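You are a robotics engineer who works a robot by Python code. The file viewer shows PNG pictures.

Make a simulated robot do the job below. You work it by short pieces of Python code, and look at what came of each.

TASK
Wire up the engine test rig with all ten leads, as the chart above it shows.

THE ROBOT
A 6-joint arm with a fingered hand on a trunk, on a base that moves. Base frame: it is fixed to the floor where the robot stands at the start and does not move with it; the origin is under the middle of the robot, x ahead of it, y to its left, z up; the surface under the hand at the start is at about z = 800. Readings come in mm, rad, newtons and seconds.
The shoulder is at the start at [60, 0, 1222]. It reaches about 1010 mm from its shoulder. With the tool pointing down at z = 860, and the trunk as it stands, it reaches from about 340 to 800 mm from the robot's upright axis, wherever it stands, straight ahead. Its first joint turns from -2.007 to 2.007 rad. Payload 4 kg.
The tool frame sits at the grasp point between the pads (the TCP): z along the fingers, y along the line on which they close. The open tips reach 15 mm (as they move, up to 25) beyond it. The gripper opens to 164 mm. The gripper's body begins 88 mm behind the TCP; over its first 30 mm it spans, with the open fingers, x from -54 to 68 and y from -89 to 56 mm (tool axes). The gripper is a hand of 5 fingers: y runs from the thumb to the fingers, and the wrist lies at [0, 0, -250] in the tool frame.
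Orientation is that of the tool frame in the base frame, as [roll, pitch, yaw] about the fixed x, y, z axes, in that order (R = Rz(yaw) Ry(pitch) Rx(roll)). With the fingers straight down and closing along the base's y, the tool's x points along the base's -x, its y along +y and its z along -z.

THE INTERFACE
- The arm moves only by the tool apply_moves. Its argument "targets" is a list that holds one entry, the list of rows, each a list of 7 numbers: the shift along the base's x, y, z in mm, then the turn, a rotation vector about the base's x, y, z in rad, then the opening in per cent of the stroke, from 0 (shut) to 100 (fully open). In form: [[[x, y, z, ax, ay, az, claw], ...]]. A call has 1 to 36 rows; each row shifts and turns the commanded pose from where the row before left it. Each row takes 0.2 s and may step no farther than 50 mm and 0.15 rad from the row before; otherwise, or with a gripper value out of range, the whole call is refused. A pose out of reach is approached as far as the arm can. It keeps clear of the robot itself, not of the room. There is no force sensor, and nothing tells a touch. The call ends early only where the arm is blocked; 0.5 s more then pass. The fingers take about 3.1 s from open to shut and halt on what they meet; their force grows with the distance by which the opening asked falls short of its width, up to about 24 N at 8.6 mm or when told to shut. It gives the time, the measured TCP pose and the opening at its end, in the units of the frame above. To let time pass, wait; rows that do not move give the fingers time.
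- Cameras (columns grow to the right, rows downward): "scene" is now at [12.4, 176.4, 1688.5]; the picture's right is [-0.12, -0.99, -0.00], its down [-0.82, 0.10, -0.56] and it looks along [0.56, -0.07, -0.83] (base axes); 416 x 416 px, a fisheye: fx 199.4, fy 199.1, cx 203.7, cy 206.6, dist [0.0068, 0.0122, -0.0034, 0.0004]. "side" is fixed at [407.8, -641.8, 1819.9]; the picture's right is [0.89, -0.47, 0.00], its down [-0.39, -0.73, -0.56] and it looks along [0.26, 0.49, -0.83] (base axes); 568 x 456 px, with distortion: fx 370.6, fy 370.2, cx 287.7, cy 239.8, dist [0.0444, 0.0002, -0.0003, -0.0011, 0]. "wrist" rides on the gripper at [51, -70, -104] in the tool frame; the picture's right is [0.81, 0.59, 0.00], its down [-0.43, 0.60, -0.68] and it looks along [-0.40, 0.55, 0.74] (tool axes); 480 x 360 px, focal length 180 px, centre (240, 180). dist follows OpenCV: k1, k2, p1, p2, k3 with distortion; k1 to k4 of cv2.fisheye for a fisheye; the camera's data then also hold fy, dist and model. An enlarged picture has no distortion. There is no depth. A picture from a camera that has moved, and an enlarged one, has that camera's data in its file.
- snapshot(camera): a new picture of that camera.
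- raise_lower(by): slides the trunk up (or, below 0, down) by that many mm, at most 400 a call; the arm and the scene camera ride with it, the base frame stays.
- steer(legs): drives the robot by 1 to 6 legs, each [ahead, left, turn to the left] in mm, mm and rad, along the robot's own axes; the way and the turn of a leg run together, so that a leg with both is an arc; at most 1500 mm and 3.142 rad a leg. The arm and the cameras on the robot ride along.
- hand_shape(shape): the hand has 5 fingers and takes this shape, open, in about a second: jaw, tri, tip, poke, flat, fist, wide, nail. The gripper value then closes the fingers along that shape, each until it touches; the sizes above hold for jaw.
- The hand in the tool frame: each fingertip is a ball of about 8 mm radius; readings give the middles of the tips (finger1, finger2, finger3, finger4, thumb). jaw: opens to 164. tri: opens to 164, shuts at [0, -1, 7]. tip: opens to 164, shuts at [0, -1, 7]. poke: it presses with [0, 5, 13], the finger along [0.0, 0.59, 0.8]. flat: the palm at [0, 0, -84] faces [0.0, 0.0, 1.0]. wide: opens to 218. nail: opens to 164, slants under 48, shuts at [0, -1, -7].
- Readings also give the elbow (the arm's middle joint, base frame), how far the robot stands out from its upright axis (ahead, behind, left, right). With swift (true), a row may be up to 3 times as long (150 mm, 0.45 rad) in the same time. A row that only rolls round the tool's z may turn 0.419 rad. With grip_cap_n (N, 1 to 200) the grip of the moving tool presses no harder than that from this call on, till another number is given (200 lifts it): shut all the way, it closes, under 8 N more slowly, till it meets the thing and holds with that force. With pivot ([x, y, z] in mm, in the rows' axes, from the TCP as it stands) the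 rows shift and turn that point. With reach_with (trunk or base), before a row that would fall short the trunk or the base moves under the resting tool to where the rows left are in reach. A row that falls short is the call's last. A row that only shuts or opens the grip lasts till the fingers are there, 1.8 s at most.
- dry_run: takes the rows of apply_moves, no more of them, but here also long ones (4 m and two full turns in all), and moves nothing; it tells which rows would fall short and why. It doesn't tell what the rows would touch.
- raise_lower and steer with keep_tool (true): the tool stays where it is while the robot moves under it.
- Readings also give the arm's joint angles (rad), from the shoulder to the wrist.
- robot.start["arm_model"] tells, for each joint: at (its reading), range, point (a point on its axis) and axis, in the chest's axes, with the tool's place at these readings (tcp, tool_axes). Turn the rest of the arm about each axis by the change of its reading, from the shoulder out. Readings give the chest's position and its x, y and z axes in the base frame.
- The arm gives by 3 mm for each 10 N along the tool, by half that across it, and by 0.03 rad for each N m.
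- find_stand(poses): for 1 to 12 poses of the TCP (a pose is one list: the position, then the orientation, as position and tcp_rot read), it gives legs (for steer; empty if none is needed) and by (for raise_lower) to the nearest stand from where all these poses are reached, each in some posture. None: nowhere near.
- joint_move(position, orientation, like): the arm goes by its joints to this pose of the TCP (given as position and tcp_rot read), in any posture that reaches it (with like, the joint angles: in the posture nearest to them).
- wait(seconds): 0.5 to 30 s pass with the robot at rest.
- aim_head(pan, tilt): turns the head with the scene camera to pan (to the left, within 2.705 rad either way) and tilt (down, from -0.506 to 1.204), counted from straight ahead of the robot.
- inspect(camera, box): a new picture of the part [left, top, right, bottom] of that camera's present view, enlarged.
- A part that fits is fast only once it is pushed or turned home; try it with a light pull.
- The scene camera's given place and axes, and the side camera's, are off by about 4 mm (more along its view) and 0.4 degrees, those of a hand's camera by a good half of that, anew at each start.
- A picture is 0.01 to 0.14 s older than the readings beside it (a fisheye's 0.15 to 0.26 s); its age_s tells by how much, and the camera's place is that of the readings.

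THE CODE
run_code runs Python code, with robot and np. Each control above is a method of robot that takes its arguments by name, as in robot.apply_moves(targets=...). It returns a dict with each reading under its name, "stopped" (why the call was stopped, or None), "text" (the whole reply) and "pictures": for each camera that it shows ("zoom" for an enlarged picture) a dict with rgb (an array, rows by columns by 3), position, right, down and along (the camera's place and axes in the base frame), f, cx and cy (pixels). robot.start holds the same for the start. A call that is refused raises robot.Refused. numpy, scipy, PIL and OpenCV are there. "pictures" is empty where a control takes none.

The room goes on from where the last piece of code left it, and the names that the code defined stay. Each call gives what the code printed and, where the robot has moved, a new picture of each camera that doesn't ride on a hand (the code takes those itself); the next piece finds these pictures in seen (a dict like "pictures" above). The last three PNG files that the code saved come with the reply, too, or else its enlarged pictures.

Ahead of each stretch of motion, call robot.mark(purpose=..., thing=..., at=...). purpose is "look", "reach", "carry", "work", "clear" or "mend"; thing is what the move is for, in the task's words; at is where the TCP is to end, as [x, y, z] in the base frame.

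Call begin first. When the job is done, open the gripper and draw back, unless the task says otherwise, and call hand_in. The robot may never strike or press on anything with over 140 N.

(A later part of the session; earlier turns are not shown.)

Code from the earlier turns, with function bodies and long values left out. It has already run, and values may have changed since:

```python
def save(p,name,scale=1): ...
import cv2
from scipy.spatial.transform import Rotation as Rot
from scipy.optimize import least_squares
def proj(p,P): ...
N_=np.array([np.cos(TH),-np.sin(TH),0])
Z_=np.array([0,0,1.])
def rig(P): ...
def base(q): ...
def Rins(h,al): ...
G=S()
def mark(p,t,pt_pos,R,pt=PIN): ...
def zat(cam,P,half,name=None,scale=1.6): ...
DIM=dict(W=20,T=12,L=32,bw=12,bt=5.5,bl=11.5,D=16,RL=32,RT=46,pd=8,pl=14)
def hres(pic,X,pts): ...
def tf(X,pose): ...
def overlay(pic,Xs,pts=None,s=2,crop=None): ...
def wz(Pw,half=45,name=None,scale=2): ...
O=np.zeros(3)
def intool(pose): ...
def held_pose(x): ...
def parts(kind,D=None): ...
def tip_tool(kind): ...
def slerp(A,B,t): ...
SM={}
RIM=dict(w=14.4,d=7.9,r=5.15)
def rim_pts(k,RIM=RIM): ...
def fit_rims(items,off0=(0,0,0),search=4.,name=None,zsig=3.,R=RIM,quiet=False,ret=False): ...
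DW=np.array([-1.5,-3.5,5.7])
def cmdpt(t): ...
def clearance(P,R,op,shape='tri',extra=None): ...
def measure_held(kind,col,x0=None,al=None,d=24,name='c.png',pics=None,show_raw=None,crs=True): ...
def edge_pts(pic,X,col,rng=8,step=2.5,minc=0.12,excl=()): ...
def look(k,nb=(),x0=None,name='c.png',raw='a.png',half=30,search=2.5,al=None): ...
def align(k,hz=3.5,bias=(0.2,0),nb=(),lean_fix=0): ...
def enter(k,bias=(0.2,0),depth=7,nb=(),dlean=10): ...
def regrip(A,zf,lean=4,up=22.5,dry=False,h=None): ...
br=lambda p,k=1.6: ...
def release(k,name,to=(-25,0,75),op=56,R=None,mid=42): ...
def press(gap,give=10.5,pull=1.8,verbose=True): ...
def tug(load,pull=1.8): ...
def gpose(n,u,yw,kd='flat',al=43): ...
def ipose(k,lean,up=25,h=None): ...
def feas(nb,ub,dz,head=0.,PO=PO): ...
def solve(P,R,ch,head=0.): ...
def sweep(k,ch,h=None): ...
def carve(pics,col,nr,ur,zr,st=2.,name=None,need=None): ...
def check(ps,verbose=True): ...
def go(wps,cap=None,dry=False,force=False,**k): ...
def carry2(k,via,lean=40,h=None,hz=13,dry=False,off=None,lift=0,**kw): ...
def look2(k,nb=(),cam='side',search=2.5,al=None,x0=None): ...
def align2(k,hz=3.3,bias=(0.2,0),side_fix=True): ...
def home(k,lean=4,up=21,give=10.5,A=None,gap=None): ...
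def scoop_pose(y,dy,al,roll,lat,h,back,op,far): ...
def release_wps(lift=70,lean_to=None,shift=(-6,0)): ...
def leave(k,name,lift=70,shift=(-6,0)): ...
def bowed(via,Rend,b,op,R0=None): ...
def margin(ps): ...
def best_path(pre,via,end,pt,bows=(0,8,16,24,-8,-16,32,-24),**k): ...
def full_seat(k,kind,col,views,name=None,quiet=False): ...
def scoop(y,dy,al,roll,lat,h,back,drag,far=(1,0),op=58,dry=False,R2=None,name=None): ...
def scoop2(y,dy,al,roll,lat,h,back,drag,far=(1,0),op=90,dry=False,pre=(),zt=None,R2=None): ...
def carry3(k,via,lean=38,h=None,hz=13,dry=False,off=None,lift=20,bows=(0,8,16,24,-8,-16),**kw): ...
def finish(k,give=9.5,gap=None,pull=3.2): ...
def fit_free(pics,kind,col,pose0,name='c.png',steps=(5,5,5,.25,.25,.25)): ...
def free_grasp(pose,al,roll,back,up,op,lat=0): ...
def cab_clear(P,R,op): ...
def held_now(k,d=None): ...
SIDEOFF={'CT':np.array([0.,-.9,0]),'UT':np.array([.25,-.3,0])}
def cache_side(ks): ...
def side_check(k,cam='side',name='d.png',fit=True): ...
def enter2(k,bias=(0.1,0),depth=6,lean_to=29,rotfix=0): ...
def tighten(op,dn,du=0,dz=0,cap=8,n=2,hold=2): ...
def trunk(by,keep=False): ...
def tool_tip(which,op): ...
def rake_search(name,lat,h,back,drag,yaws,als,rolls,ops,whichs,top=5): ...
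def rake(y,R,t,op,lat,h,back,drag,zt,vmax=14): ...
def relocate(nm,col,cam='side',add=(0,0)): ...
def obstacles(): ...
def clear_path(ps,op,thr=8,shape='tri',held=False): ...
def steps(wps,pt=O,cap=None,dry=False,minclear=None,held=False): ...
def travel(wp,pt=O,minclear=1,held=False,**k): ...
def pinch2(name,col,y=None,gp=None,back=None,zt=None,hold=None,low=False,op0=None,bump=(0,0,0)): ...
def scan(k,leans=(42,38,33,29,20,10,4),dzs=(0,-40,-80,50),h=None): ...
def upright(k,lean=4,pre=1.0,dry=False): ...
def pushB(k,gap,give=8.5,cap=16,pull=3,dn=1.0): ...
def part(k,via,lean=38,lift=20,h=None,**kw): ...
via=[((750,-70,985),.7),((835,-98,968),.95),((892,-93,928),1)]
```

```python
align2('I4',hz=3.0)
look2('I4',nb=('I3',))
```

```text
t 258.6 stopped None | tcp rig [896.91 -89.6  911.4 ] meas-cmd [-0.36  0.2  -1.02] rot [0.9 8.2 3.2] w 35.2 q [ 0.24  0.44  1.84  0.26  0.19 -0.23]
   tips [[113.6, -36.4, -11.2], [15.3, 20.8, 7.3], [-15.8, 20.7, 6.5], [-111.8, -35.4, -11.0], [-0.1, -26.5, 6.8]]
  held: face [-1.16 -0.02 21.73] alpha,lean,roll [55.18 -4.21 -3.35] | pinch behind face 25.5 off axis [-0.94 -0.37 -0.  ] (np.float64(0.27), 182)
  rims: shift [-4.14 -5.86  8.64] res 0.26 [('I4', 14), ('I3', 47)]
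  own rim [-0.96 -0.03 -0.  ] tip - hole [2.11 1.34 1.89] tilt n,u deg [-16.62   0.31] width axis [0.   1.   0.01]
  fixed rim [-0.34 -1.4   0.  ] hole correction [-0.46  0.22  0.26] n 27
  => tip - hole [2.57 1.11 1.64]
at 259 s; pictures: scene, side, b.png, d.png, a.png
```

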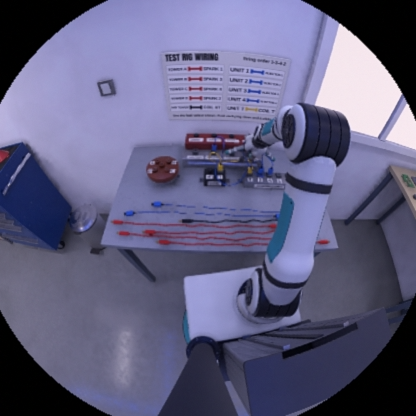

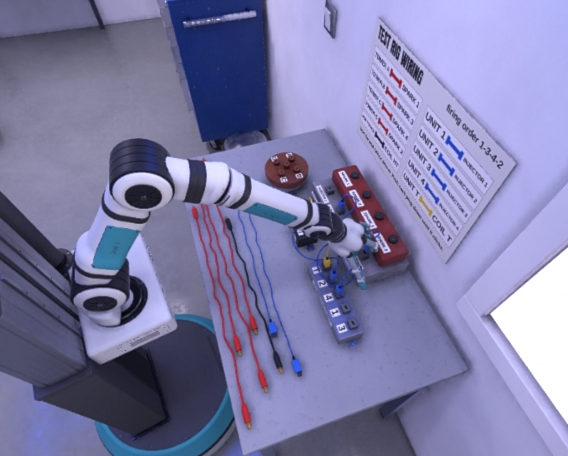

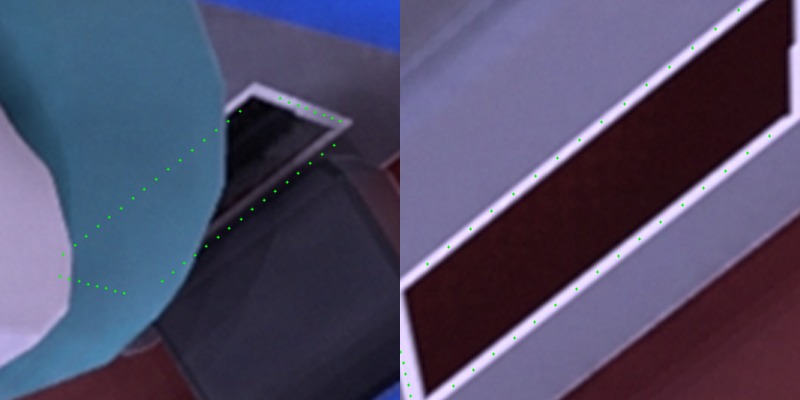

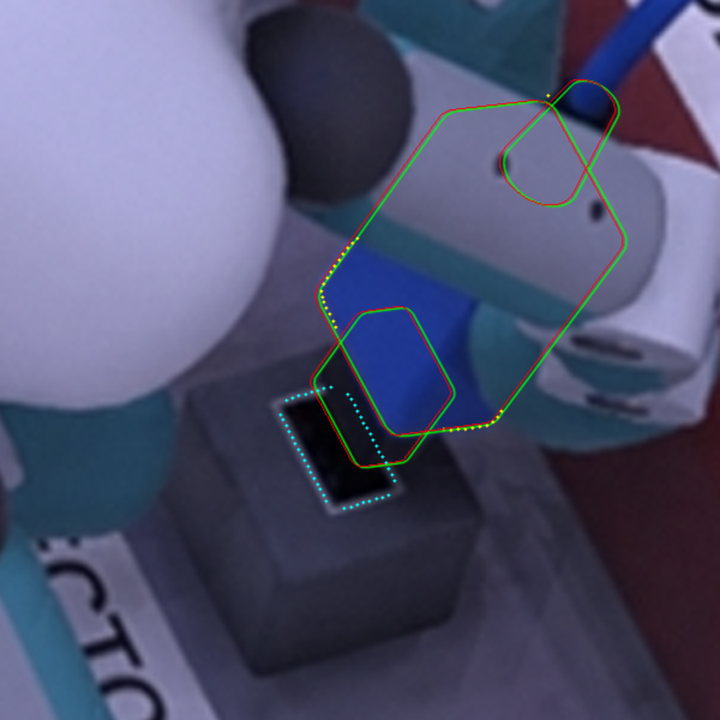

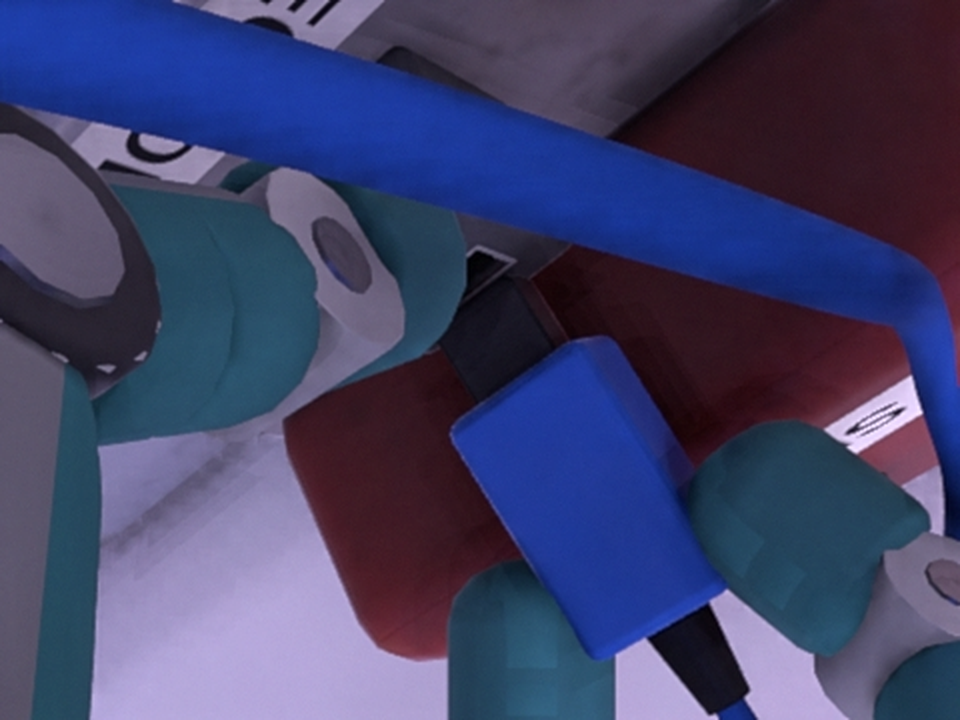

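```python
align2('I4',hz=2.3,bias=(0.3,0))
look2('I4')
```

```text
t 259.1 stopped None | tcp rig [896.22 -91.02 911.7 ] meas-cmd [ 1.22 -0.11 -1.39] rot [0.9 8.2 3.2] w 35.5 q [ 0.24  0.44  1.85  0.28  0.19 -0.24]
   tips [[113.6, -36.4, -11.2], [15.3, 20.8, 7.3], [-15.8, 20.7, 6.5], [-111.8, -35.4, -11.0], [-0.1, -26.5, 6.8]]
  held: face [-1.31 -0.04 21.71] alpha,lean,roll [55.5  -4.21 -3.19] | pinch behind face 25.5 off axis [-0.79 -0.48 -0.  ] (np.float64(0.19), 162)
  rims: shift [-4.73 -5.53  8.88] res 0.08 [('I4', 16)]
  own rim [0. 0. 0.] tip - hole [-0.62 -0.28  2.33] tilt n,u deg [-16.95   0.33] width axis [0. 1. 0.]
  fixed rim [-0.34 -1.4   0.  ] hole correction [-0.21  0.1   0.12] n 28
  => tip - hole [-0.41 -0.38  2.22]
at 259 s; pictures: scene, side, b.png, d.png, a.png
```

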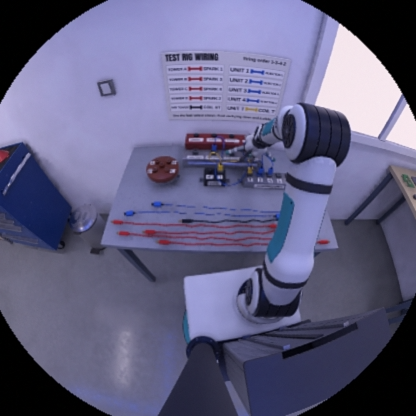

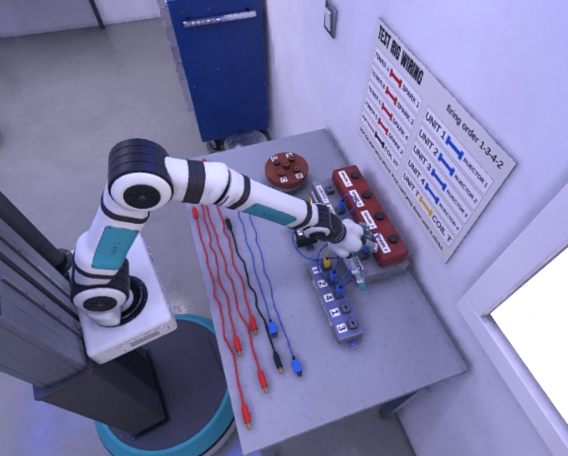

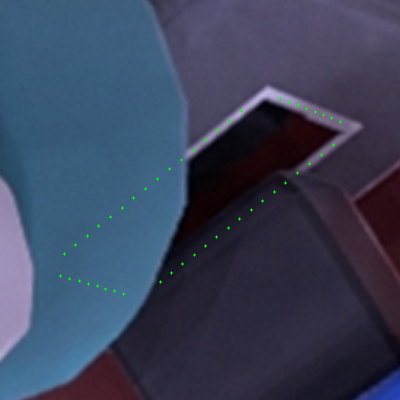

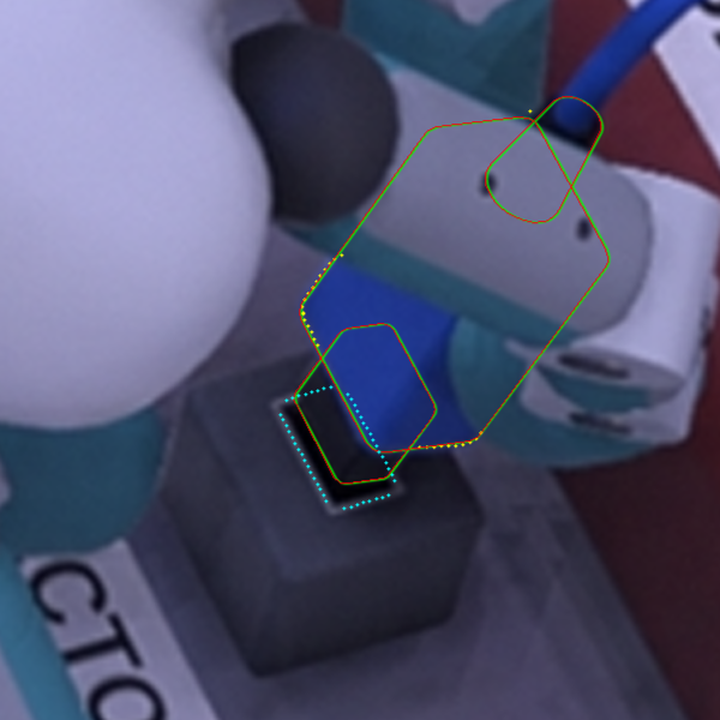

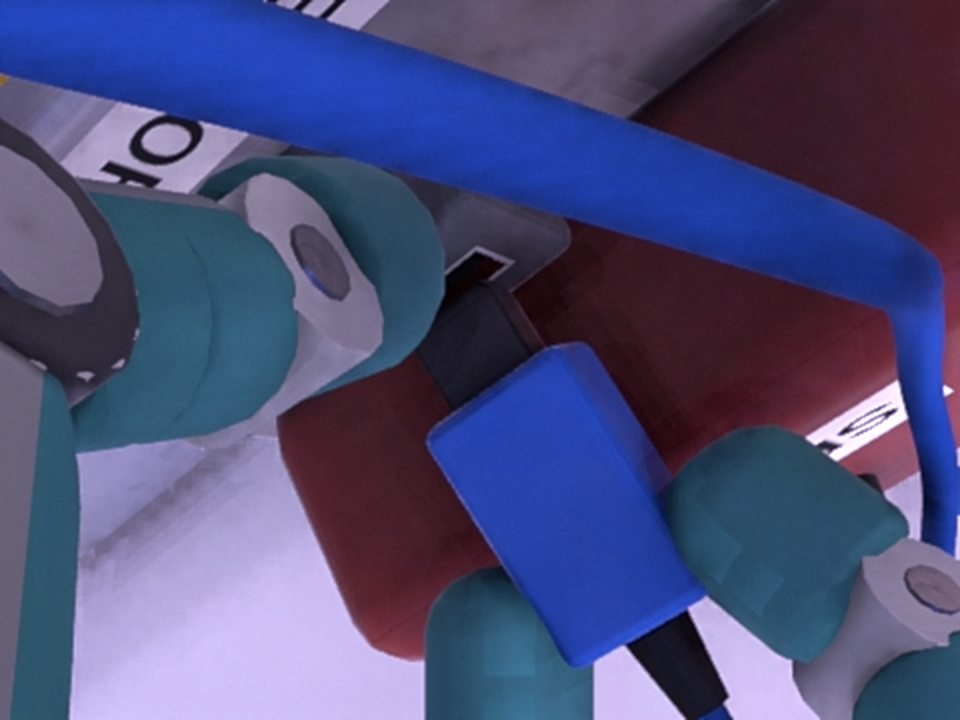

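```python
enter2('I4',bias=(0.1,0))
zat('side',base(SM['I4']+[0,0,15]),35,'s.png');
```

```text
t 260.9 stopped None | tcp rig [884.84 -90.07 908.7 ] meas-cmd [0.92 0.26 0.09] rot [1.4 0.7 2.8] w 36.5 q [ 0.23  0.46  1.75  0.09  0.43 -0.06]
   tips [[113.6, -36.4, -11.2], [15.0, 19.5, 6.5], [-14.0, 21.9, 6.7], [-111.8, -35.4, -11.0], [-0.1, -26.5, 6.8]]
  held: face [ 0.98  7.32 25.08] alpha,lean,roll [36.19 -0.37 -0.95] | pinch behind face 22.8 off axis [-0.62 -0.13  0.  ] (np.float64(0.41), 177)
  load 1.3 gap about 8.1 face - hole [-3.14  1.7 ] tilt [-7.12  2.82]
at 261 s; pictures: scene, side, c.png, a.png, s.png
```

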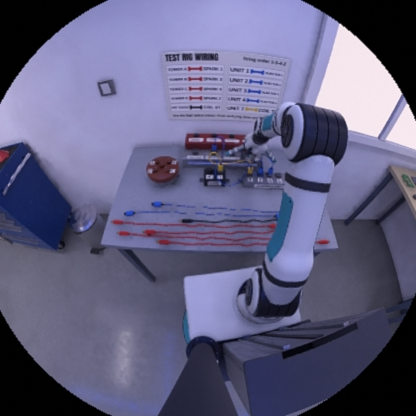

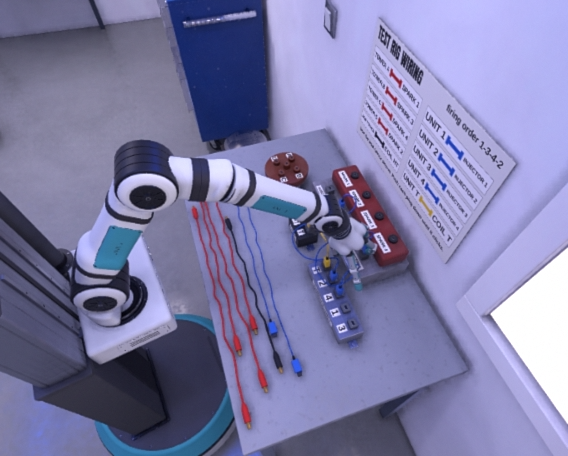

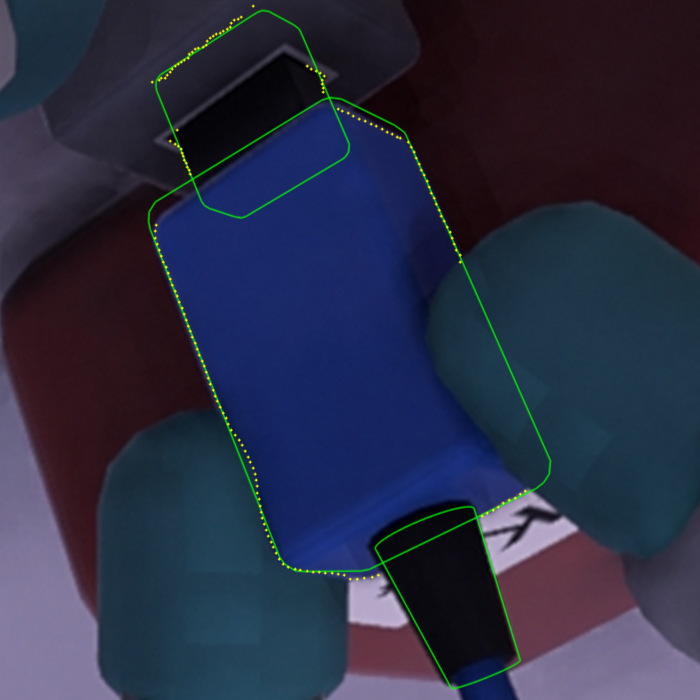

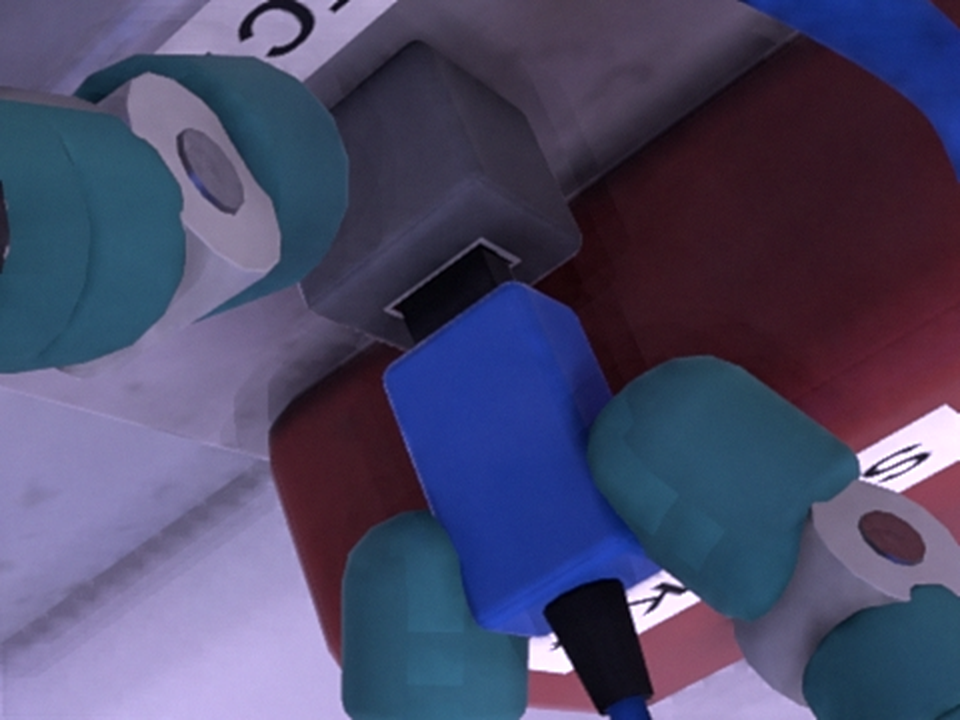

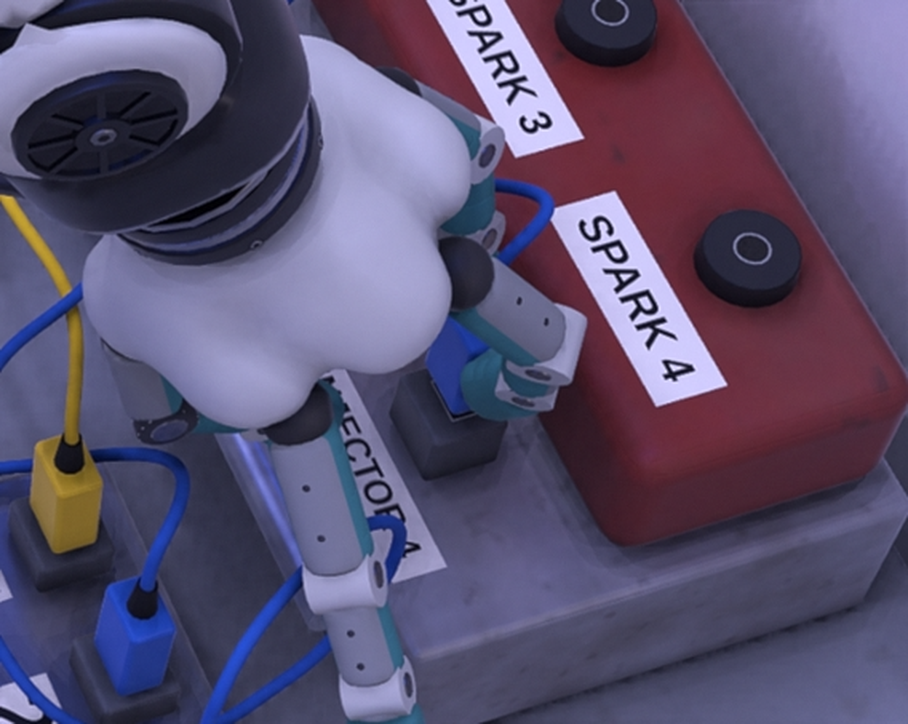

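```python
home('I4',gap=6.5)
```

```text
gap 6.5
  rows 9 q end [ 0.22  0.77  1.15  0.01  1.15 -0.07] min|J6| 0.44 max step 0.21
t 263.5 stopped None | tcp rig [906.05 -93.03 916.5 ] meas-cmd [-0.13 -1.2  -1.45] rot [-3.   6.2 -1.1] w 32.6 q [ 0.22  0.77  1.15  0.    1.16 -0.07]
   tips [[90.8, -28.8, 4.7], [14.9, 13.1, 3.8], [-14.5, 11.9, 2.6], [-91.0, -29.9, 3.7], [0.0, -12.3, 1.2]]
at 264 s; pictures: scene, side, a.png
```

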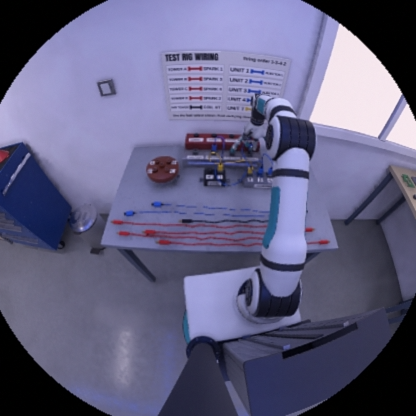

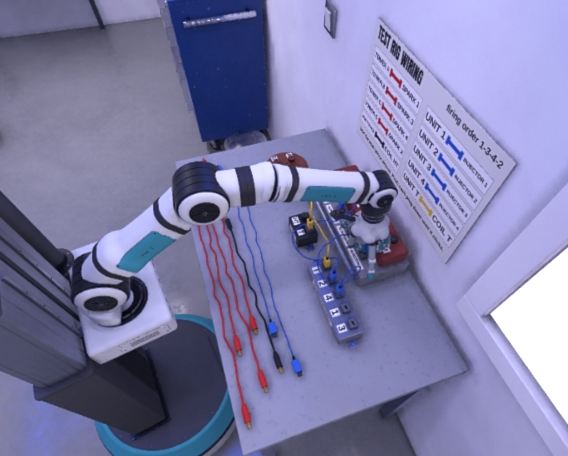

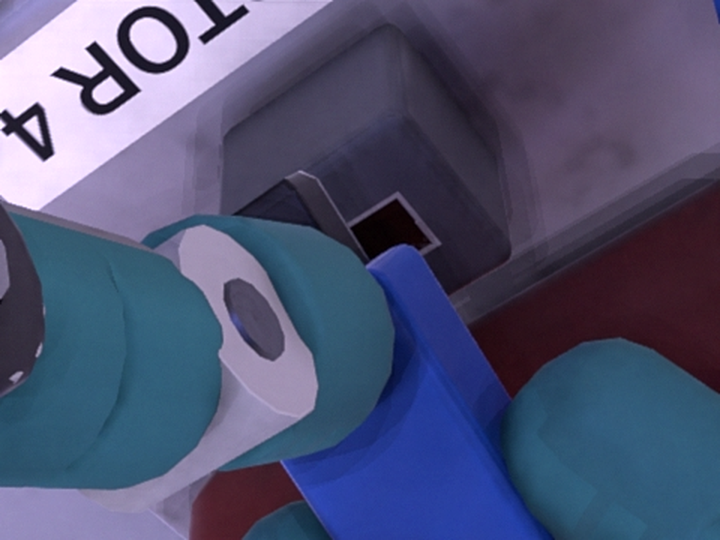

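```python
save(br(wz(base(G.hole+[5,0,20]),60),1.5),'a.png',2)
zat('side',base(SM['I4']+[0,0,15]),35,'s.png'); zat('scene',base(SM['I4']+[0,0,15]),25,'s2.png');
```

```text
at 264 s; pictures: a.png, s.png, s2.png
```

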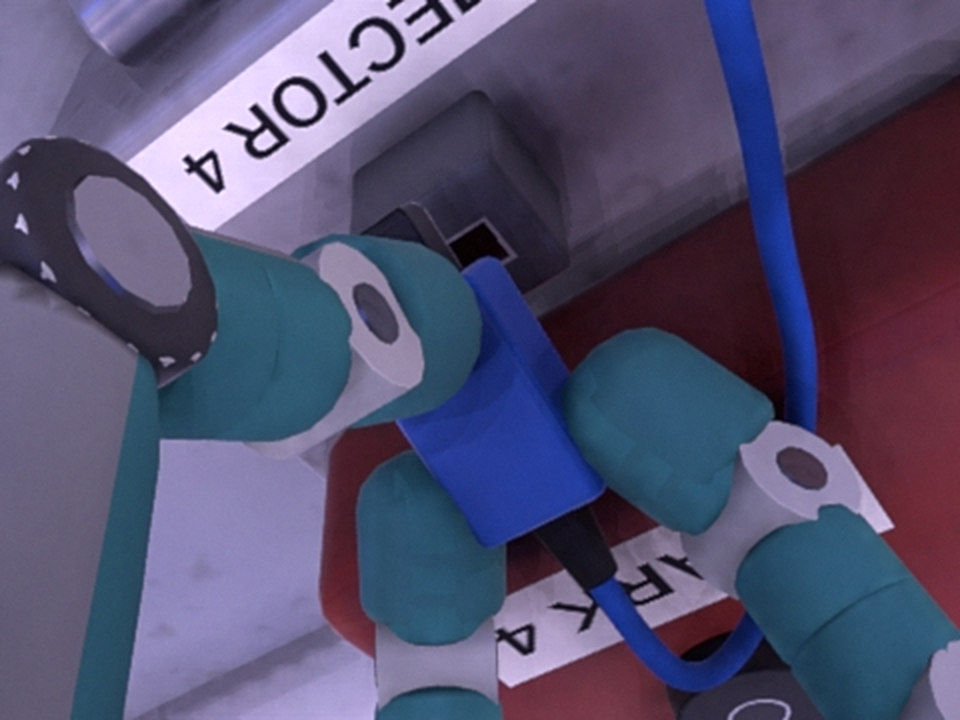

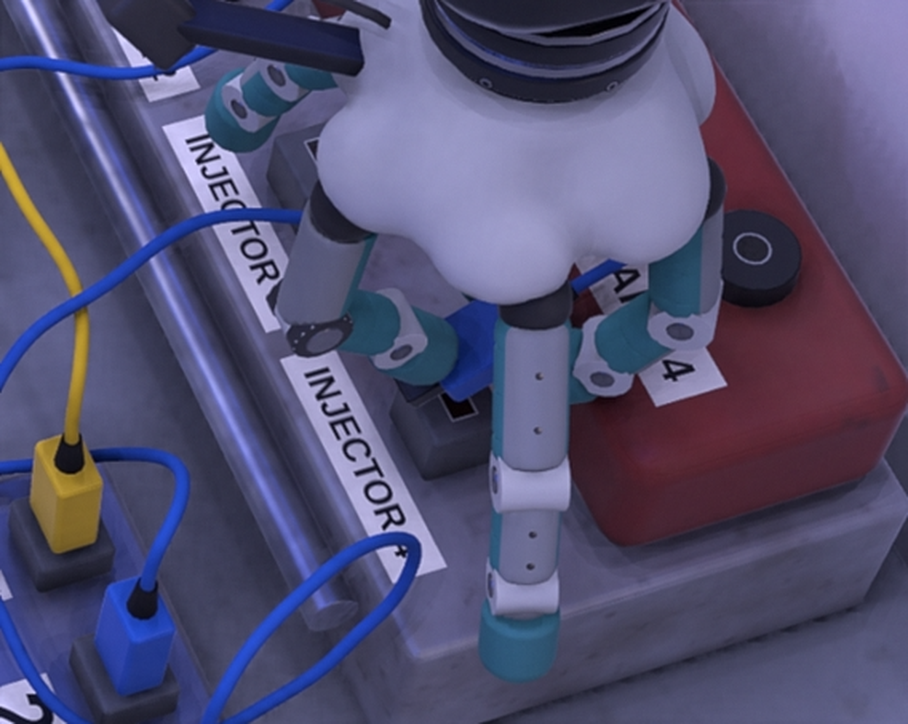

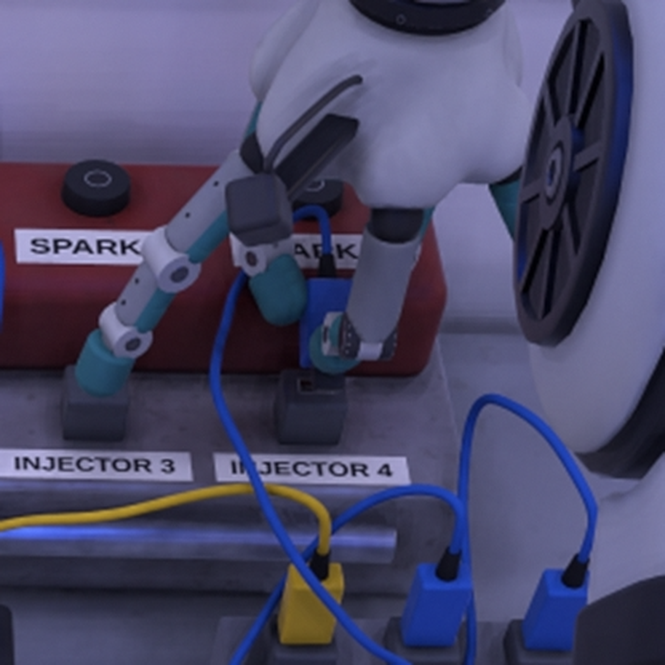

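```python
for al in (55,68):
    pose=measure_held('flat','blue',al=al,d=24,name='c%d.png'%al)
    print(rig(pose[0]+pose[1][:,2]*10.9)-G.hole, rig(pose[1][:,2]))
```

```text
held: face [  0.11 -10.75  13.31] alpha,lean,roll [66.17 -0.61 -3.52] | pinch behind face 25.4 off axis [-0.19  0.13 -0.  ] (np.float64(0.19), 203)
[-19.04  -0.04  15.55] [-0.89 -0.01 -0.46]
  held: face [  0.07 -10.69  13.41] alpha,lean,roll [65.69 -0.75 -3.61] | pinch behind face 25.3 off axis [-0.22  0.23  0.  ] (np.float64(0.21), 199)
[-18.93  -0.11  15.38] [-0.88 -0.01 -0.47]
at 264 s; pictures: c55.png, c68.png
```

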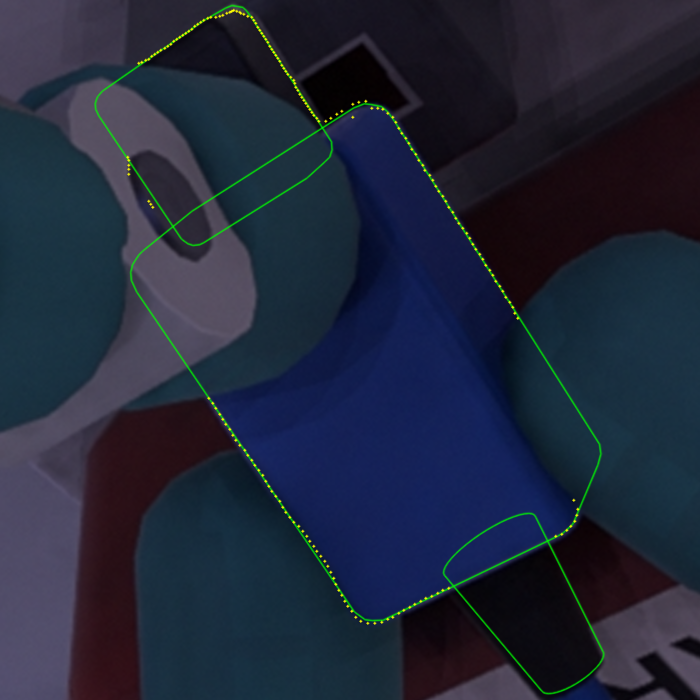

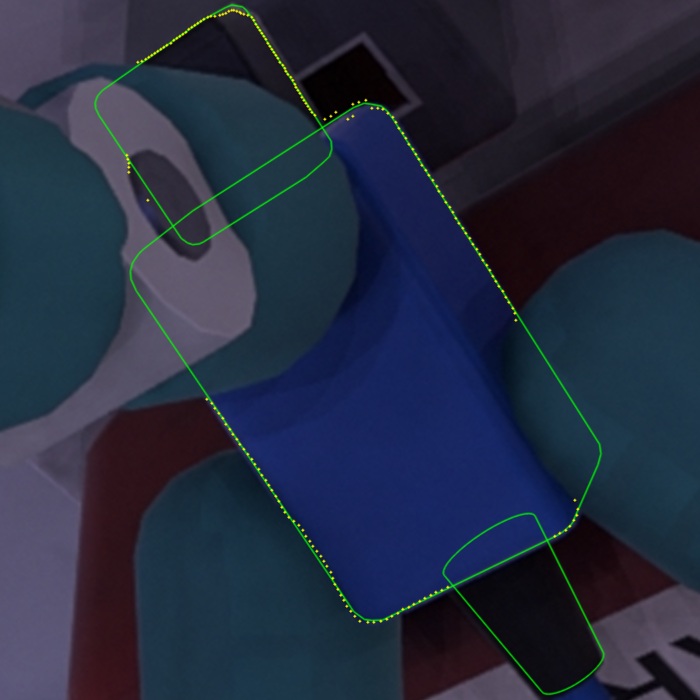

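```python
G.hx=G.hx.copy(); hx=G.hx+[0,9.0,3.8,0,0,0]; G.held=intool(held_pose(hx)); tt=tip_tool('flat')
for lean in (40,42,45):
  for op in (35.5,37.5):
    Ri=Rins(G.h,lean); P=base(G.hole+[-1,0,-3])-Ri@tt
    print(lean,op,{'-'.join(k):round(float(v),1) for k,v in clearance(P,Ri,op).items() if v<8}, check([(P,Ri)]*2,False)[-1])
```

```text
40 35.5 {'th-I4': 5.4} [ 0.24  0.46  1.85  0.41  0.15 -0.47]
40 37.5 {'th-I4': 6.1} [ 0.24  0.46  1.85  0.41  0.15 -0.47]
42 35.5 {'th-I4': 5.4} [ 0.25  0.46  1.88  0.67  0.1  -0.73]
42 37.5 {'th-I4': 6.1} [ 0.25  0.46  1.88  0.67  0.1  -0.73]
45 35.5 {'th-I4': 5.3} [ 0.25  0.45  1.92  1.68  0.07 -1.75]
45 37.5 {'th-I4': 6.0} [ 0.25  0.45  1.92  1.68  0.07 -1.75]
at 264 s; pictures: none, as the robot has not moved
```

```python
print(RIM)
Ri=Rins(G.h,41); R0=G.cR; m0=(G.tips[1]+G.tips[2])/2; p0=G.cP+R0@m0; m1=np.array([0.2,21.3,6.9])
Pend=base(G.hole+[0,0,11])-Ri@tt; p1=Pend+Ri@m1; print(rig(p0),rig(p1))
wp=[]
for s,op in ((.12,14),(.3,25),(.5,32),(.75,35),(1,35)):
    R=slerp(R0,Ri,s); m=m0+(m1-m0)*np.clip((op-8)/27,0,1); p=p0+(p1-p0)*min(1,s*1.25); wp.append((p-R@m,R,op))
ps=go(wp,pt=O,dry=True,vmax=12,wmax=.11,omax=7,ease=False); clear_path(ps,35,thr=8)
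mark('mend',G.thing,base(G.hole),Ri,tt); go(wp,pt=O,vmax=12,wmax=.11,omax=7,ease=False)
look2('I4',al=65)
```

```text
{'w': 14.2, 'd': 7.9, 'r': 5.15}
[918.87 -91.64 915.62] [920.8  -91.56 927.16]
  rows 8 q end [ 0.24  0.44  1.85  0.41  0.15 -0.48] min|J6| 0.15 max step 0.24
  near: {'f3-cover': (6.8, 0), 'f2-cover': (6.8, 0)}
t 265.8 stopped None | tcp rig [901.1  -92.49 918.9 ] meas-cmd [ 0.9  -0.72  0.51] rot [-2.   1.   0.9] w 33.8 q [ 0.24  0.44  1.85  0.39  0.15 -0.46]
   tips [[89.2, -28.5, 5.2], [17.0, 13.8, 4.5], [-17.0, 13.6, 4.9], [-88.9, -28.2, 4.4], [-0.6, -13.2, 0.7]]
  held: face [  0.39 -10.16  14.28] alpha,lean,roll [64.77 -1.23 -6.29] | pinch behind face 25.7 off axis [-1.11  1.39  0.  ] (np.float64(0.25), 171)
  rims: shift [-4.26 -5.37  7.43] res 0.19 [('I4', 48)]
  own rim [0. 0. 0.] tip - hole [-8.86  0.11  9.14] tilt n,u deg [-23.82  -1.36] width axis [-0.11  0.99  0.02]
  fixed rim [-0.34 -1.4   0.  ] hole correction [-1.19  0.48  0.64] n 32
  => tip - hole [-7.67 -0.36  8.5 ]
at 266 s; pictures: scene, side, b.png, d.png, a.png
```

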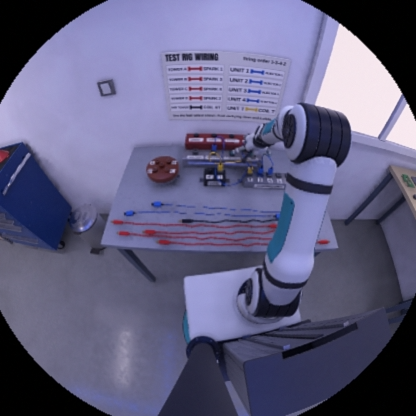

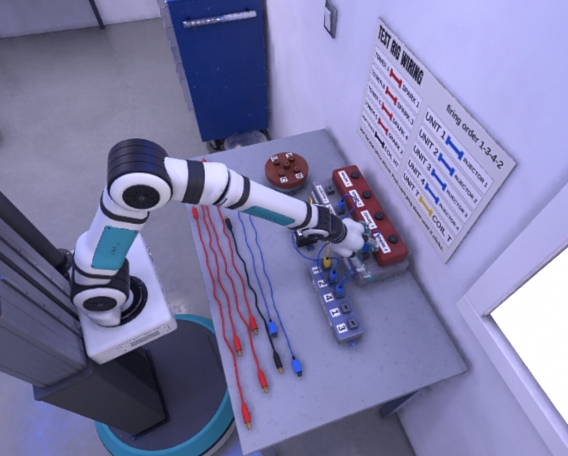

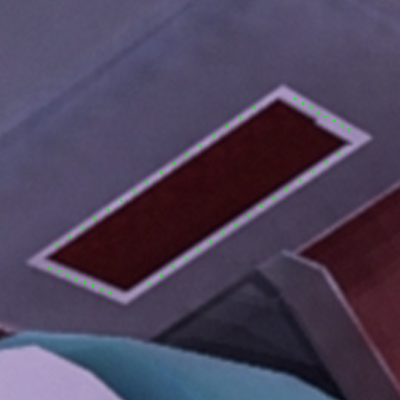

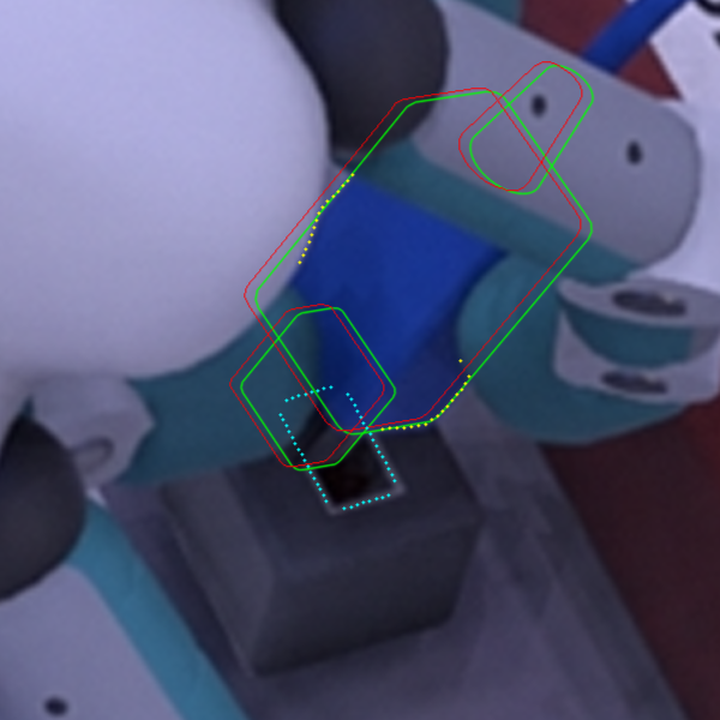

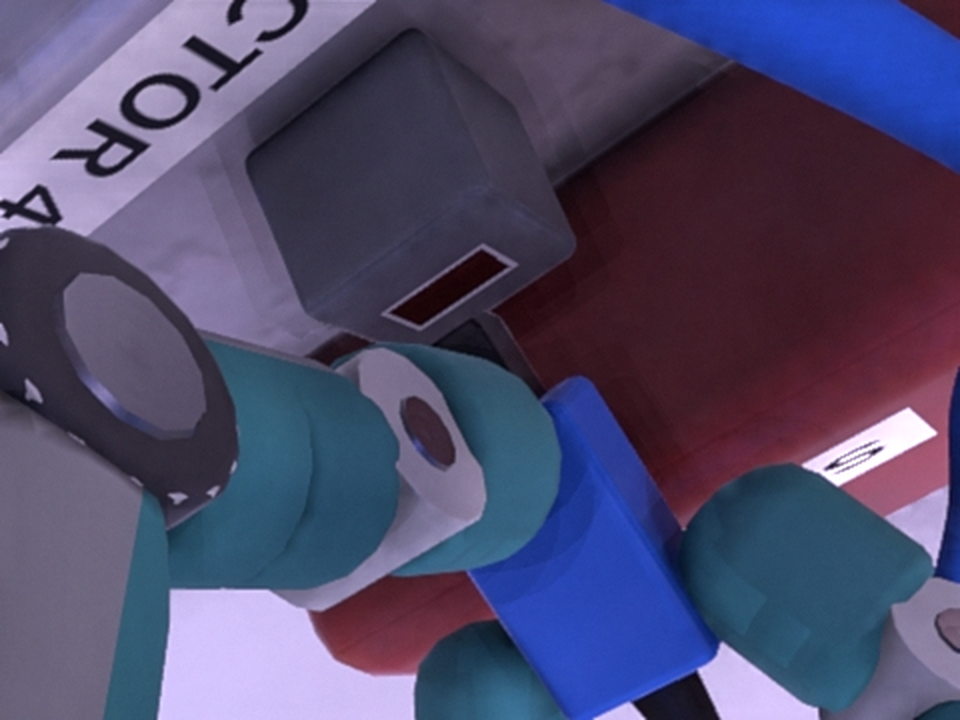

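```python
tt=cmdpt(tip_tool('flat')); p=G.cP+G.cR@tt; d=G.hole+[0,0,6.5]-G.tipw
Rn=Rot.from_rotvec(Z_*np.radians(-3)*0).as_matrix()@G.cR
go([(p,G.cR,29.5),(p+base(d),Rn,29.5)],pt=tt,vmax=5,omax=6,ease=False)
look2('I4')
```

```text
t 267.1 stopped None | tcp rig [908.33 -91.46 915.6 ] meas-cmd [ 0.46 -0.06 -0.79] rot [-1.   3.   2.9] w 29.6 q [ 0.24  0.46  1.83  0.37  0.15 -0.43]
   tips [[111.6, -37.2, -10.6], [15.6, 20.4, 7.9], [-16.3, 20.4, 8.6], [-112.3, -36.5, -11.5], [-0.4, -23.3, 5.8]]
  held: face [-0.11 -2.43 20.83] alpha,lean,roll [61.29 -1.66 -7.15] | pinch behind face 26.0 off axis [-0.98 -0.19 -0.  ] (np.float64(0.33), 165)
  rims: shift [-4.51 -6.17  8.08] res 0.23 [('I4', 11)]
  own rim [0. 0. 0.] tip - hole [9.75 0.74 6.35] tilt n,u deg [-20.45  -1.77] width axis [-0.13  0.99  0.02]
  fixed rim [-0.34 -1.4   0.  ] hole correction [-0.23  0.1   0.13] n 37
  => tip - hole [9.98 0.64 6.22]
at 267 s; pictures: scene, side, b.png, d.png, a.png
```

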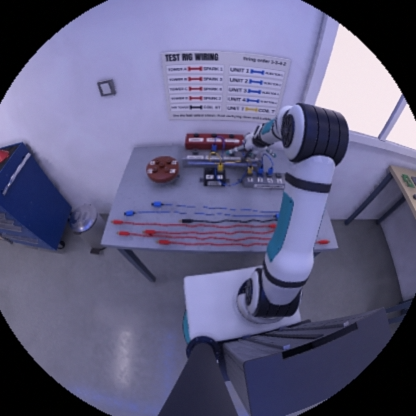

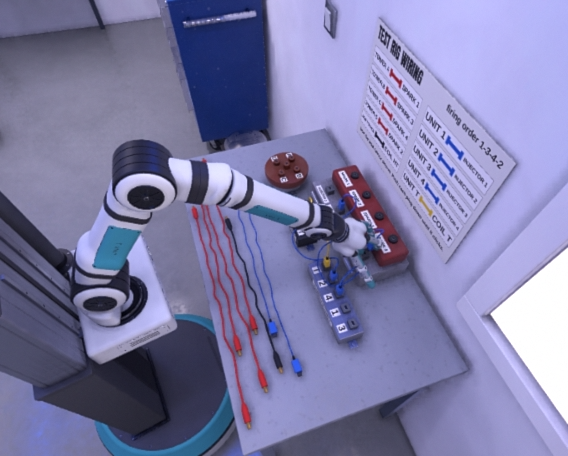

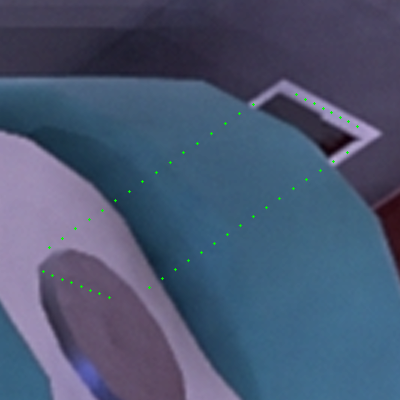

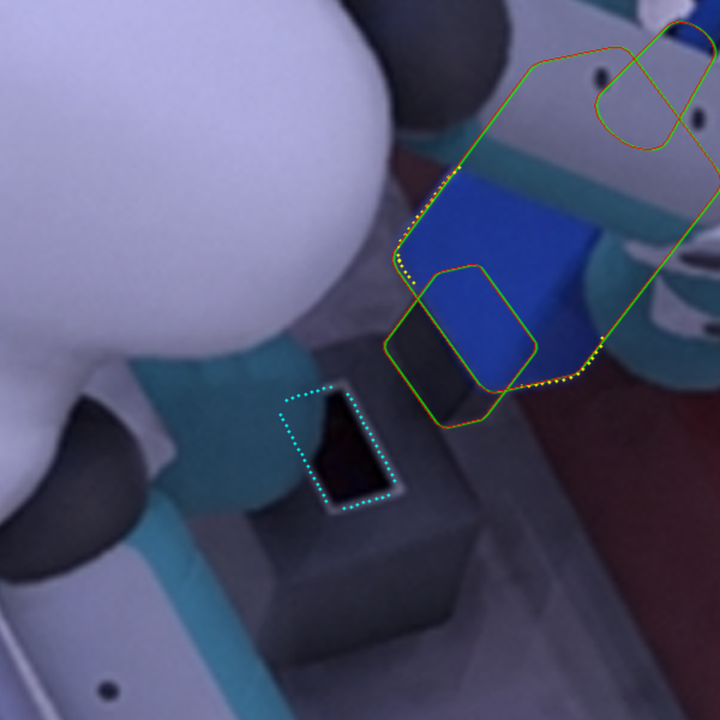

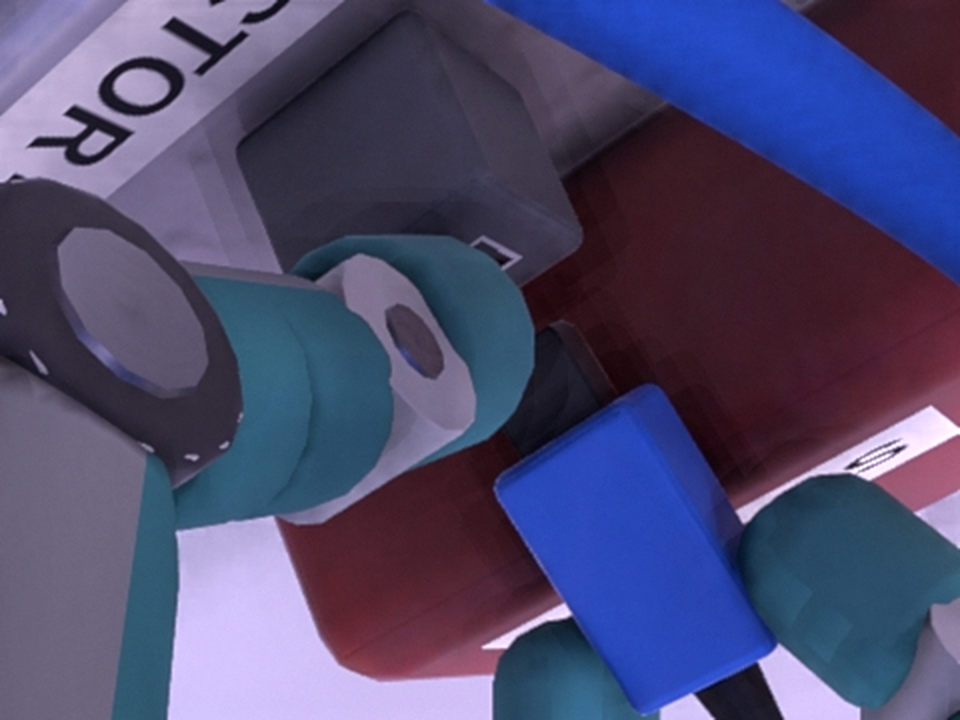

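```python
align2('I4',hz=4.0)
look2('I4')
```

```text
t 268.5 stopped None | tcp rig [898.27 -89.89 913.8 ] meas-cmd [ 0.03  0.7  -0.35] rot [0.2 5.  4.4] w 29.7 q [ 0.19  0.44  1.86 -0.47  0.15  0.52]
   tips [[112.4, -37.0, -11.4], [15.7, 18.3, 6.7], [-15.7, 18.8, 6.6], [-112.1, -35.9, -11.1], [0.1, -22.9, 7.4]]
  held: face [ 0.16 -4.37 19.16] alpha,lean,roll [62.84 -1.26 -5.82] | pinch behind face 26.1 off axis [-0.66 -0.74  0.  ] (np.float64(0.29), 158)
  rims: shift [-5.73 -7.83  8.21] res 0.0 [('I4', 0)]
  own rim [0. 0. 0.] tip - hole [-1.62  2.48  4.08] tilt n,u deg [-22.16   0.59] width axis [0.02 1.   0.  ]
  fixed rim [-0.34 -1.4   0.  ] hole correction [-0.73  0.42  0.38] n 34
  => tip - hole [-0.89  2.06  3.69]
at 269 s; pictures: scene, side, b.png, d.png, a.png
```

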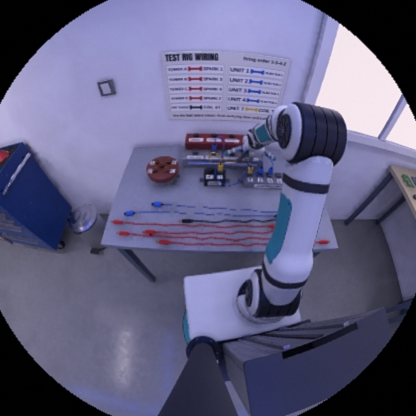

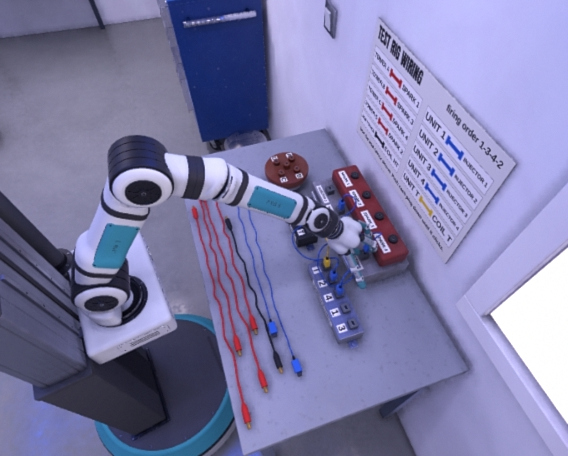

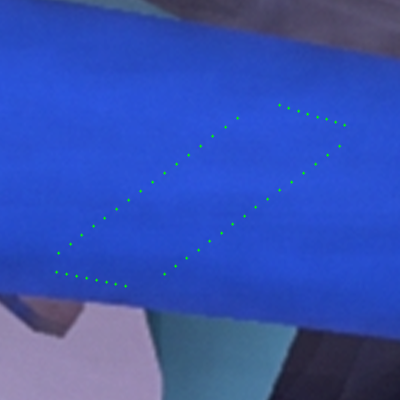

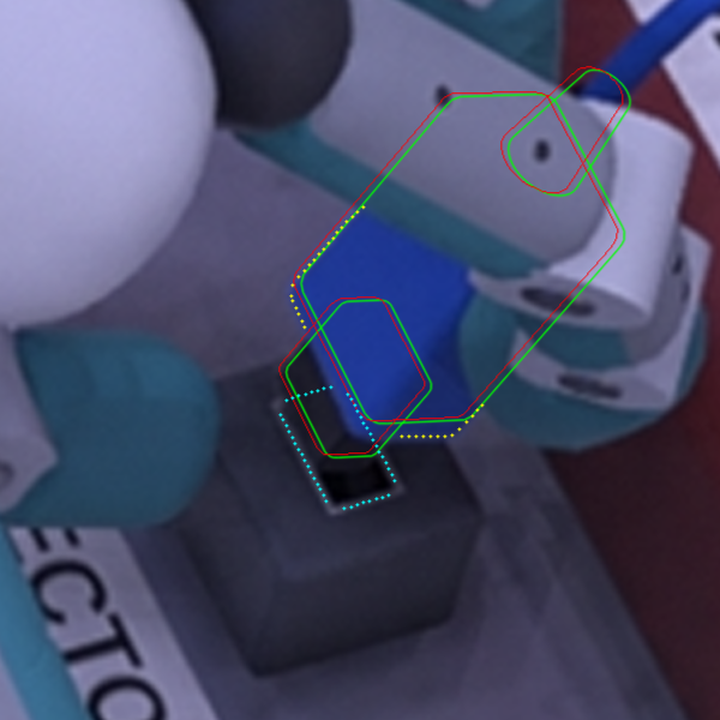

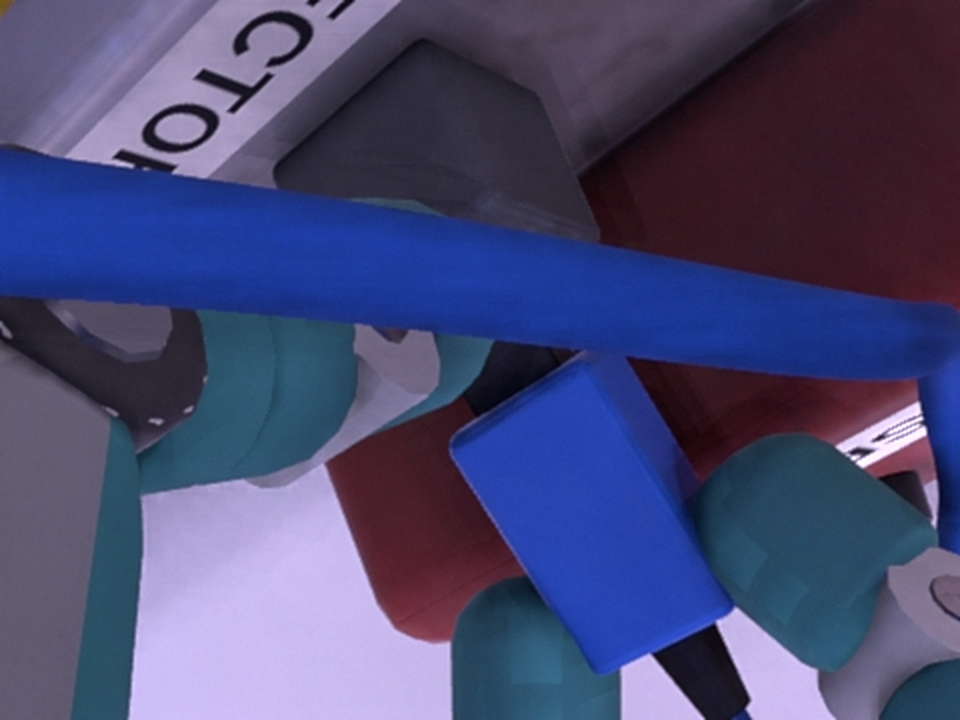

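```python
def side_fit2(k,dz,cam='side',name='d.png'):
    """blade tip relative to the hole from the fixed camera alone, given its height dz"""
    pic=zat(cam,base(SM[k]+[0,0,15]),38); o=SIDEOFF[k]; PT=parts(G.kind); L=DIM['bl'] if G.kind=='flat' else DIM['pl']
    mk=lambda w:(base(SM[k]+o+[w[0],w[1],dz])-G.pose[1][:,2]*L,G.pose[1]); w=(G.tipw-G.hole)[:2].copy()
    for rg in (12,6,3,3):
        M={j:tf(v,mk(w)) for j,v in PT.items()}; e=edge_pts(pic,M['body'],G.col,rng=rg,excl=[M[j] for j in M if j!='body'],step=1.5)
        s=least_squares(lambda w:hres(pic,tf(PT['body'],mk(w)),e)-.25,w,loss='cauchy',f_scale=.5); w=s.x
    im=overlay(pic,[tf(v,mk(w)) for v in PT.values()],e,4,None)
    for x in proj(pic,base(SM[k]+o+rim_pts(k)[0])): cv2.circle(im,tuple(np.round(x*4-.5).astype(int).tolist()),1,(0,255,255),-1)
    c=proj(pic,base(SM[k]+[0,0,15]))*4; save(cv2.getRectSubPix(im,(600,600),(float(c[0]),float(c[1]))),name,1.2); print('  side: dz',dz,'tip-hole',w,len(e),np.median(abs(s.fun)).round(2)); return w
o0=np.array([-4.2,-5.8,8.2])
o=fit_rims([(wz(base(SM['I3']+o0),45),'I3')],off0=o0,search=2.5,zsig=.02,name='b.png')
print('via I3: tip-hole',G.tipw-(SM['I4']+o+[-.8,0,0]))
for dz in (3,5,4): side_fit2('I4',dz)
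```

```text
rims: shift [-1.95 -5.98  8.2 ] res 0.26 [('I3', 48)]
via I3: tip-hole [-4.6   0.64  4.09]
  side: dz 3 tip-hole [-2.17  1.42] 36 0.21
  side: dz 5 tip-hole [-3.04  0.37] 36 0.2
  side: dz 4 tip-hole [-2.63  0.89] 35 0.22
at 269 s; pictures: b.png, d.png
```

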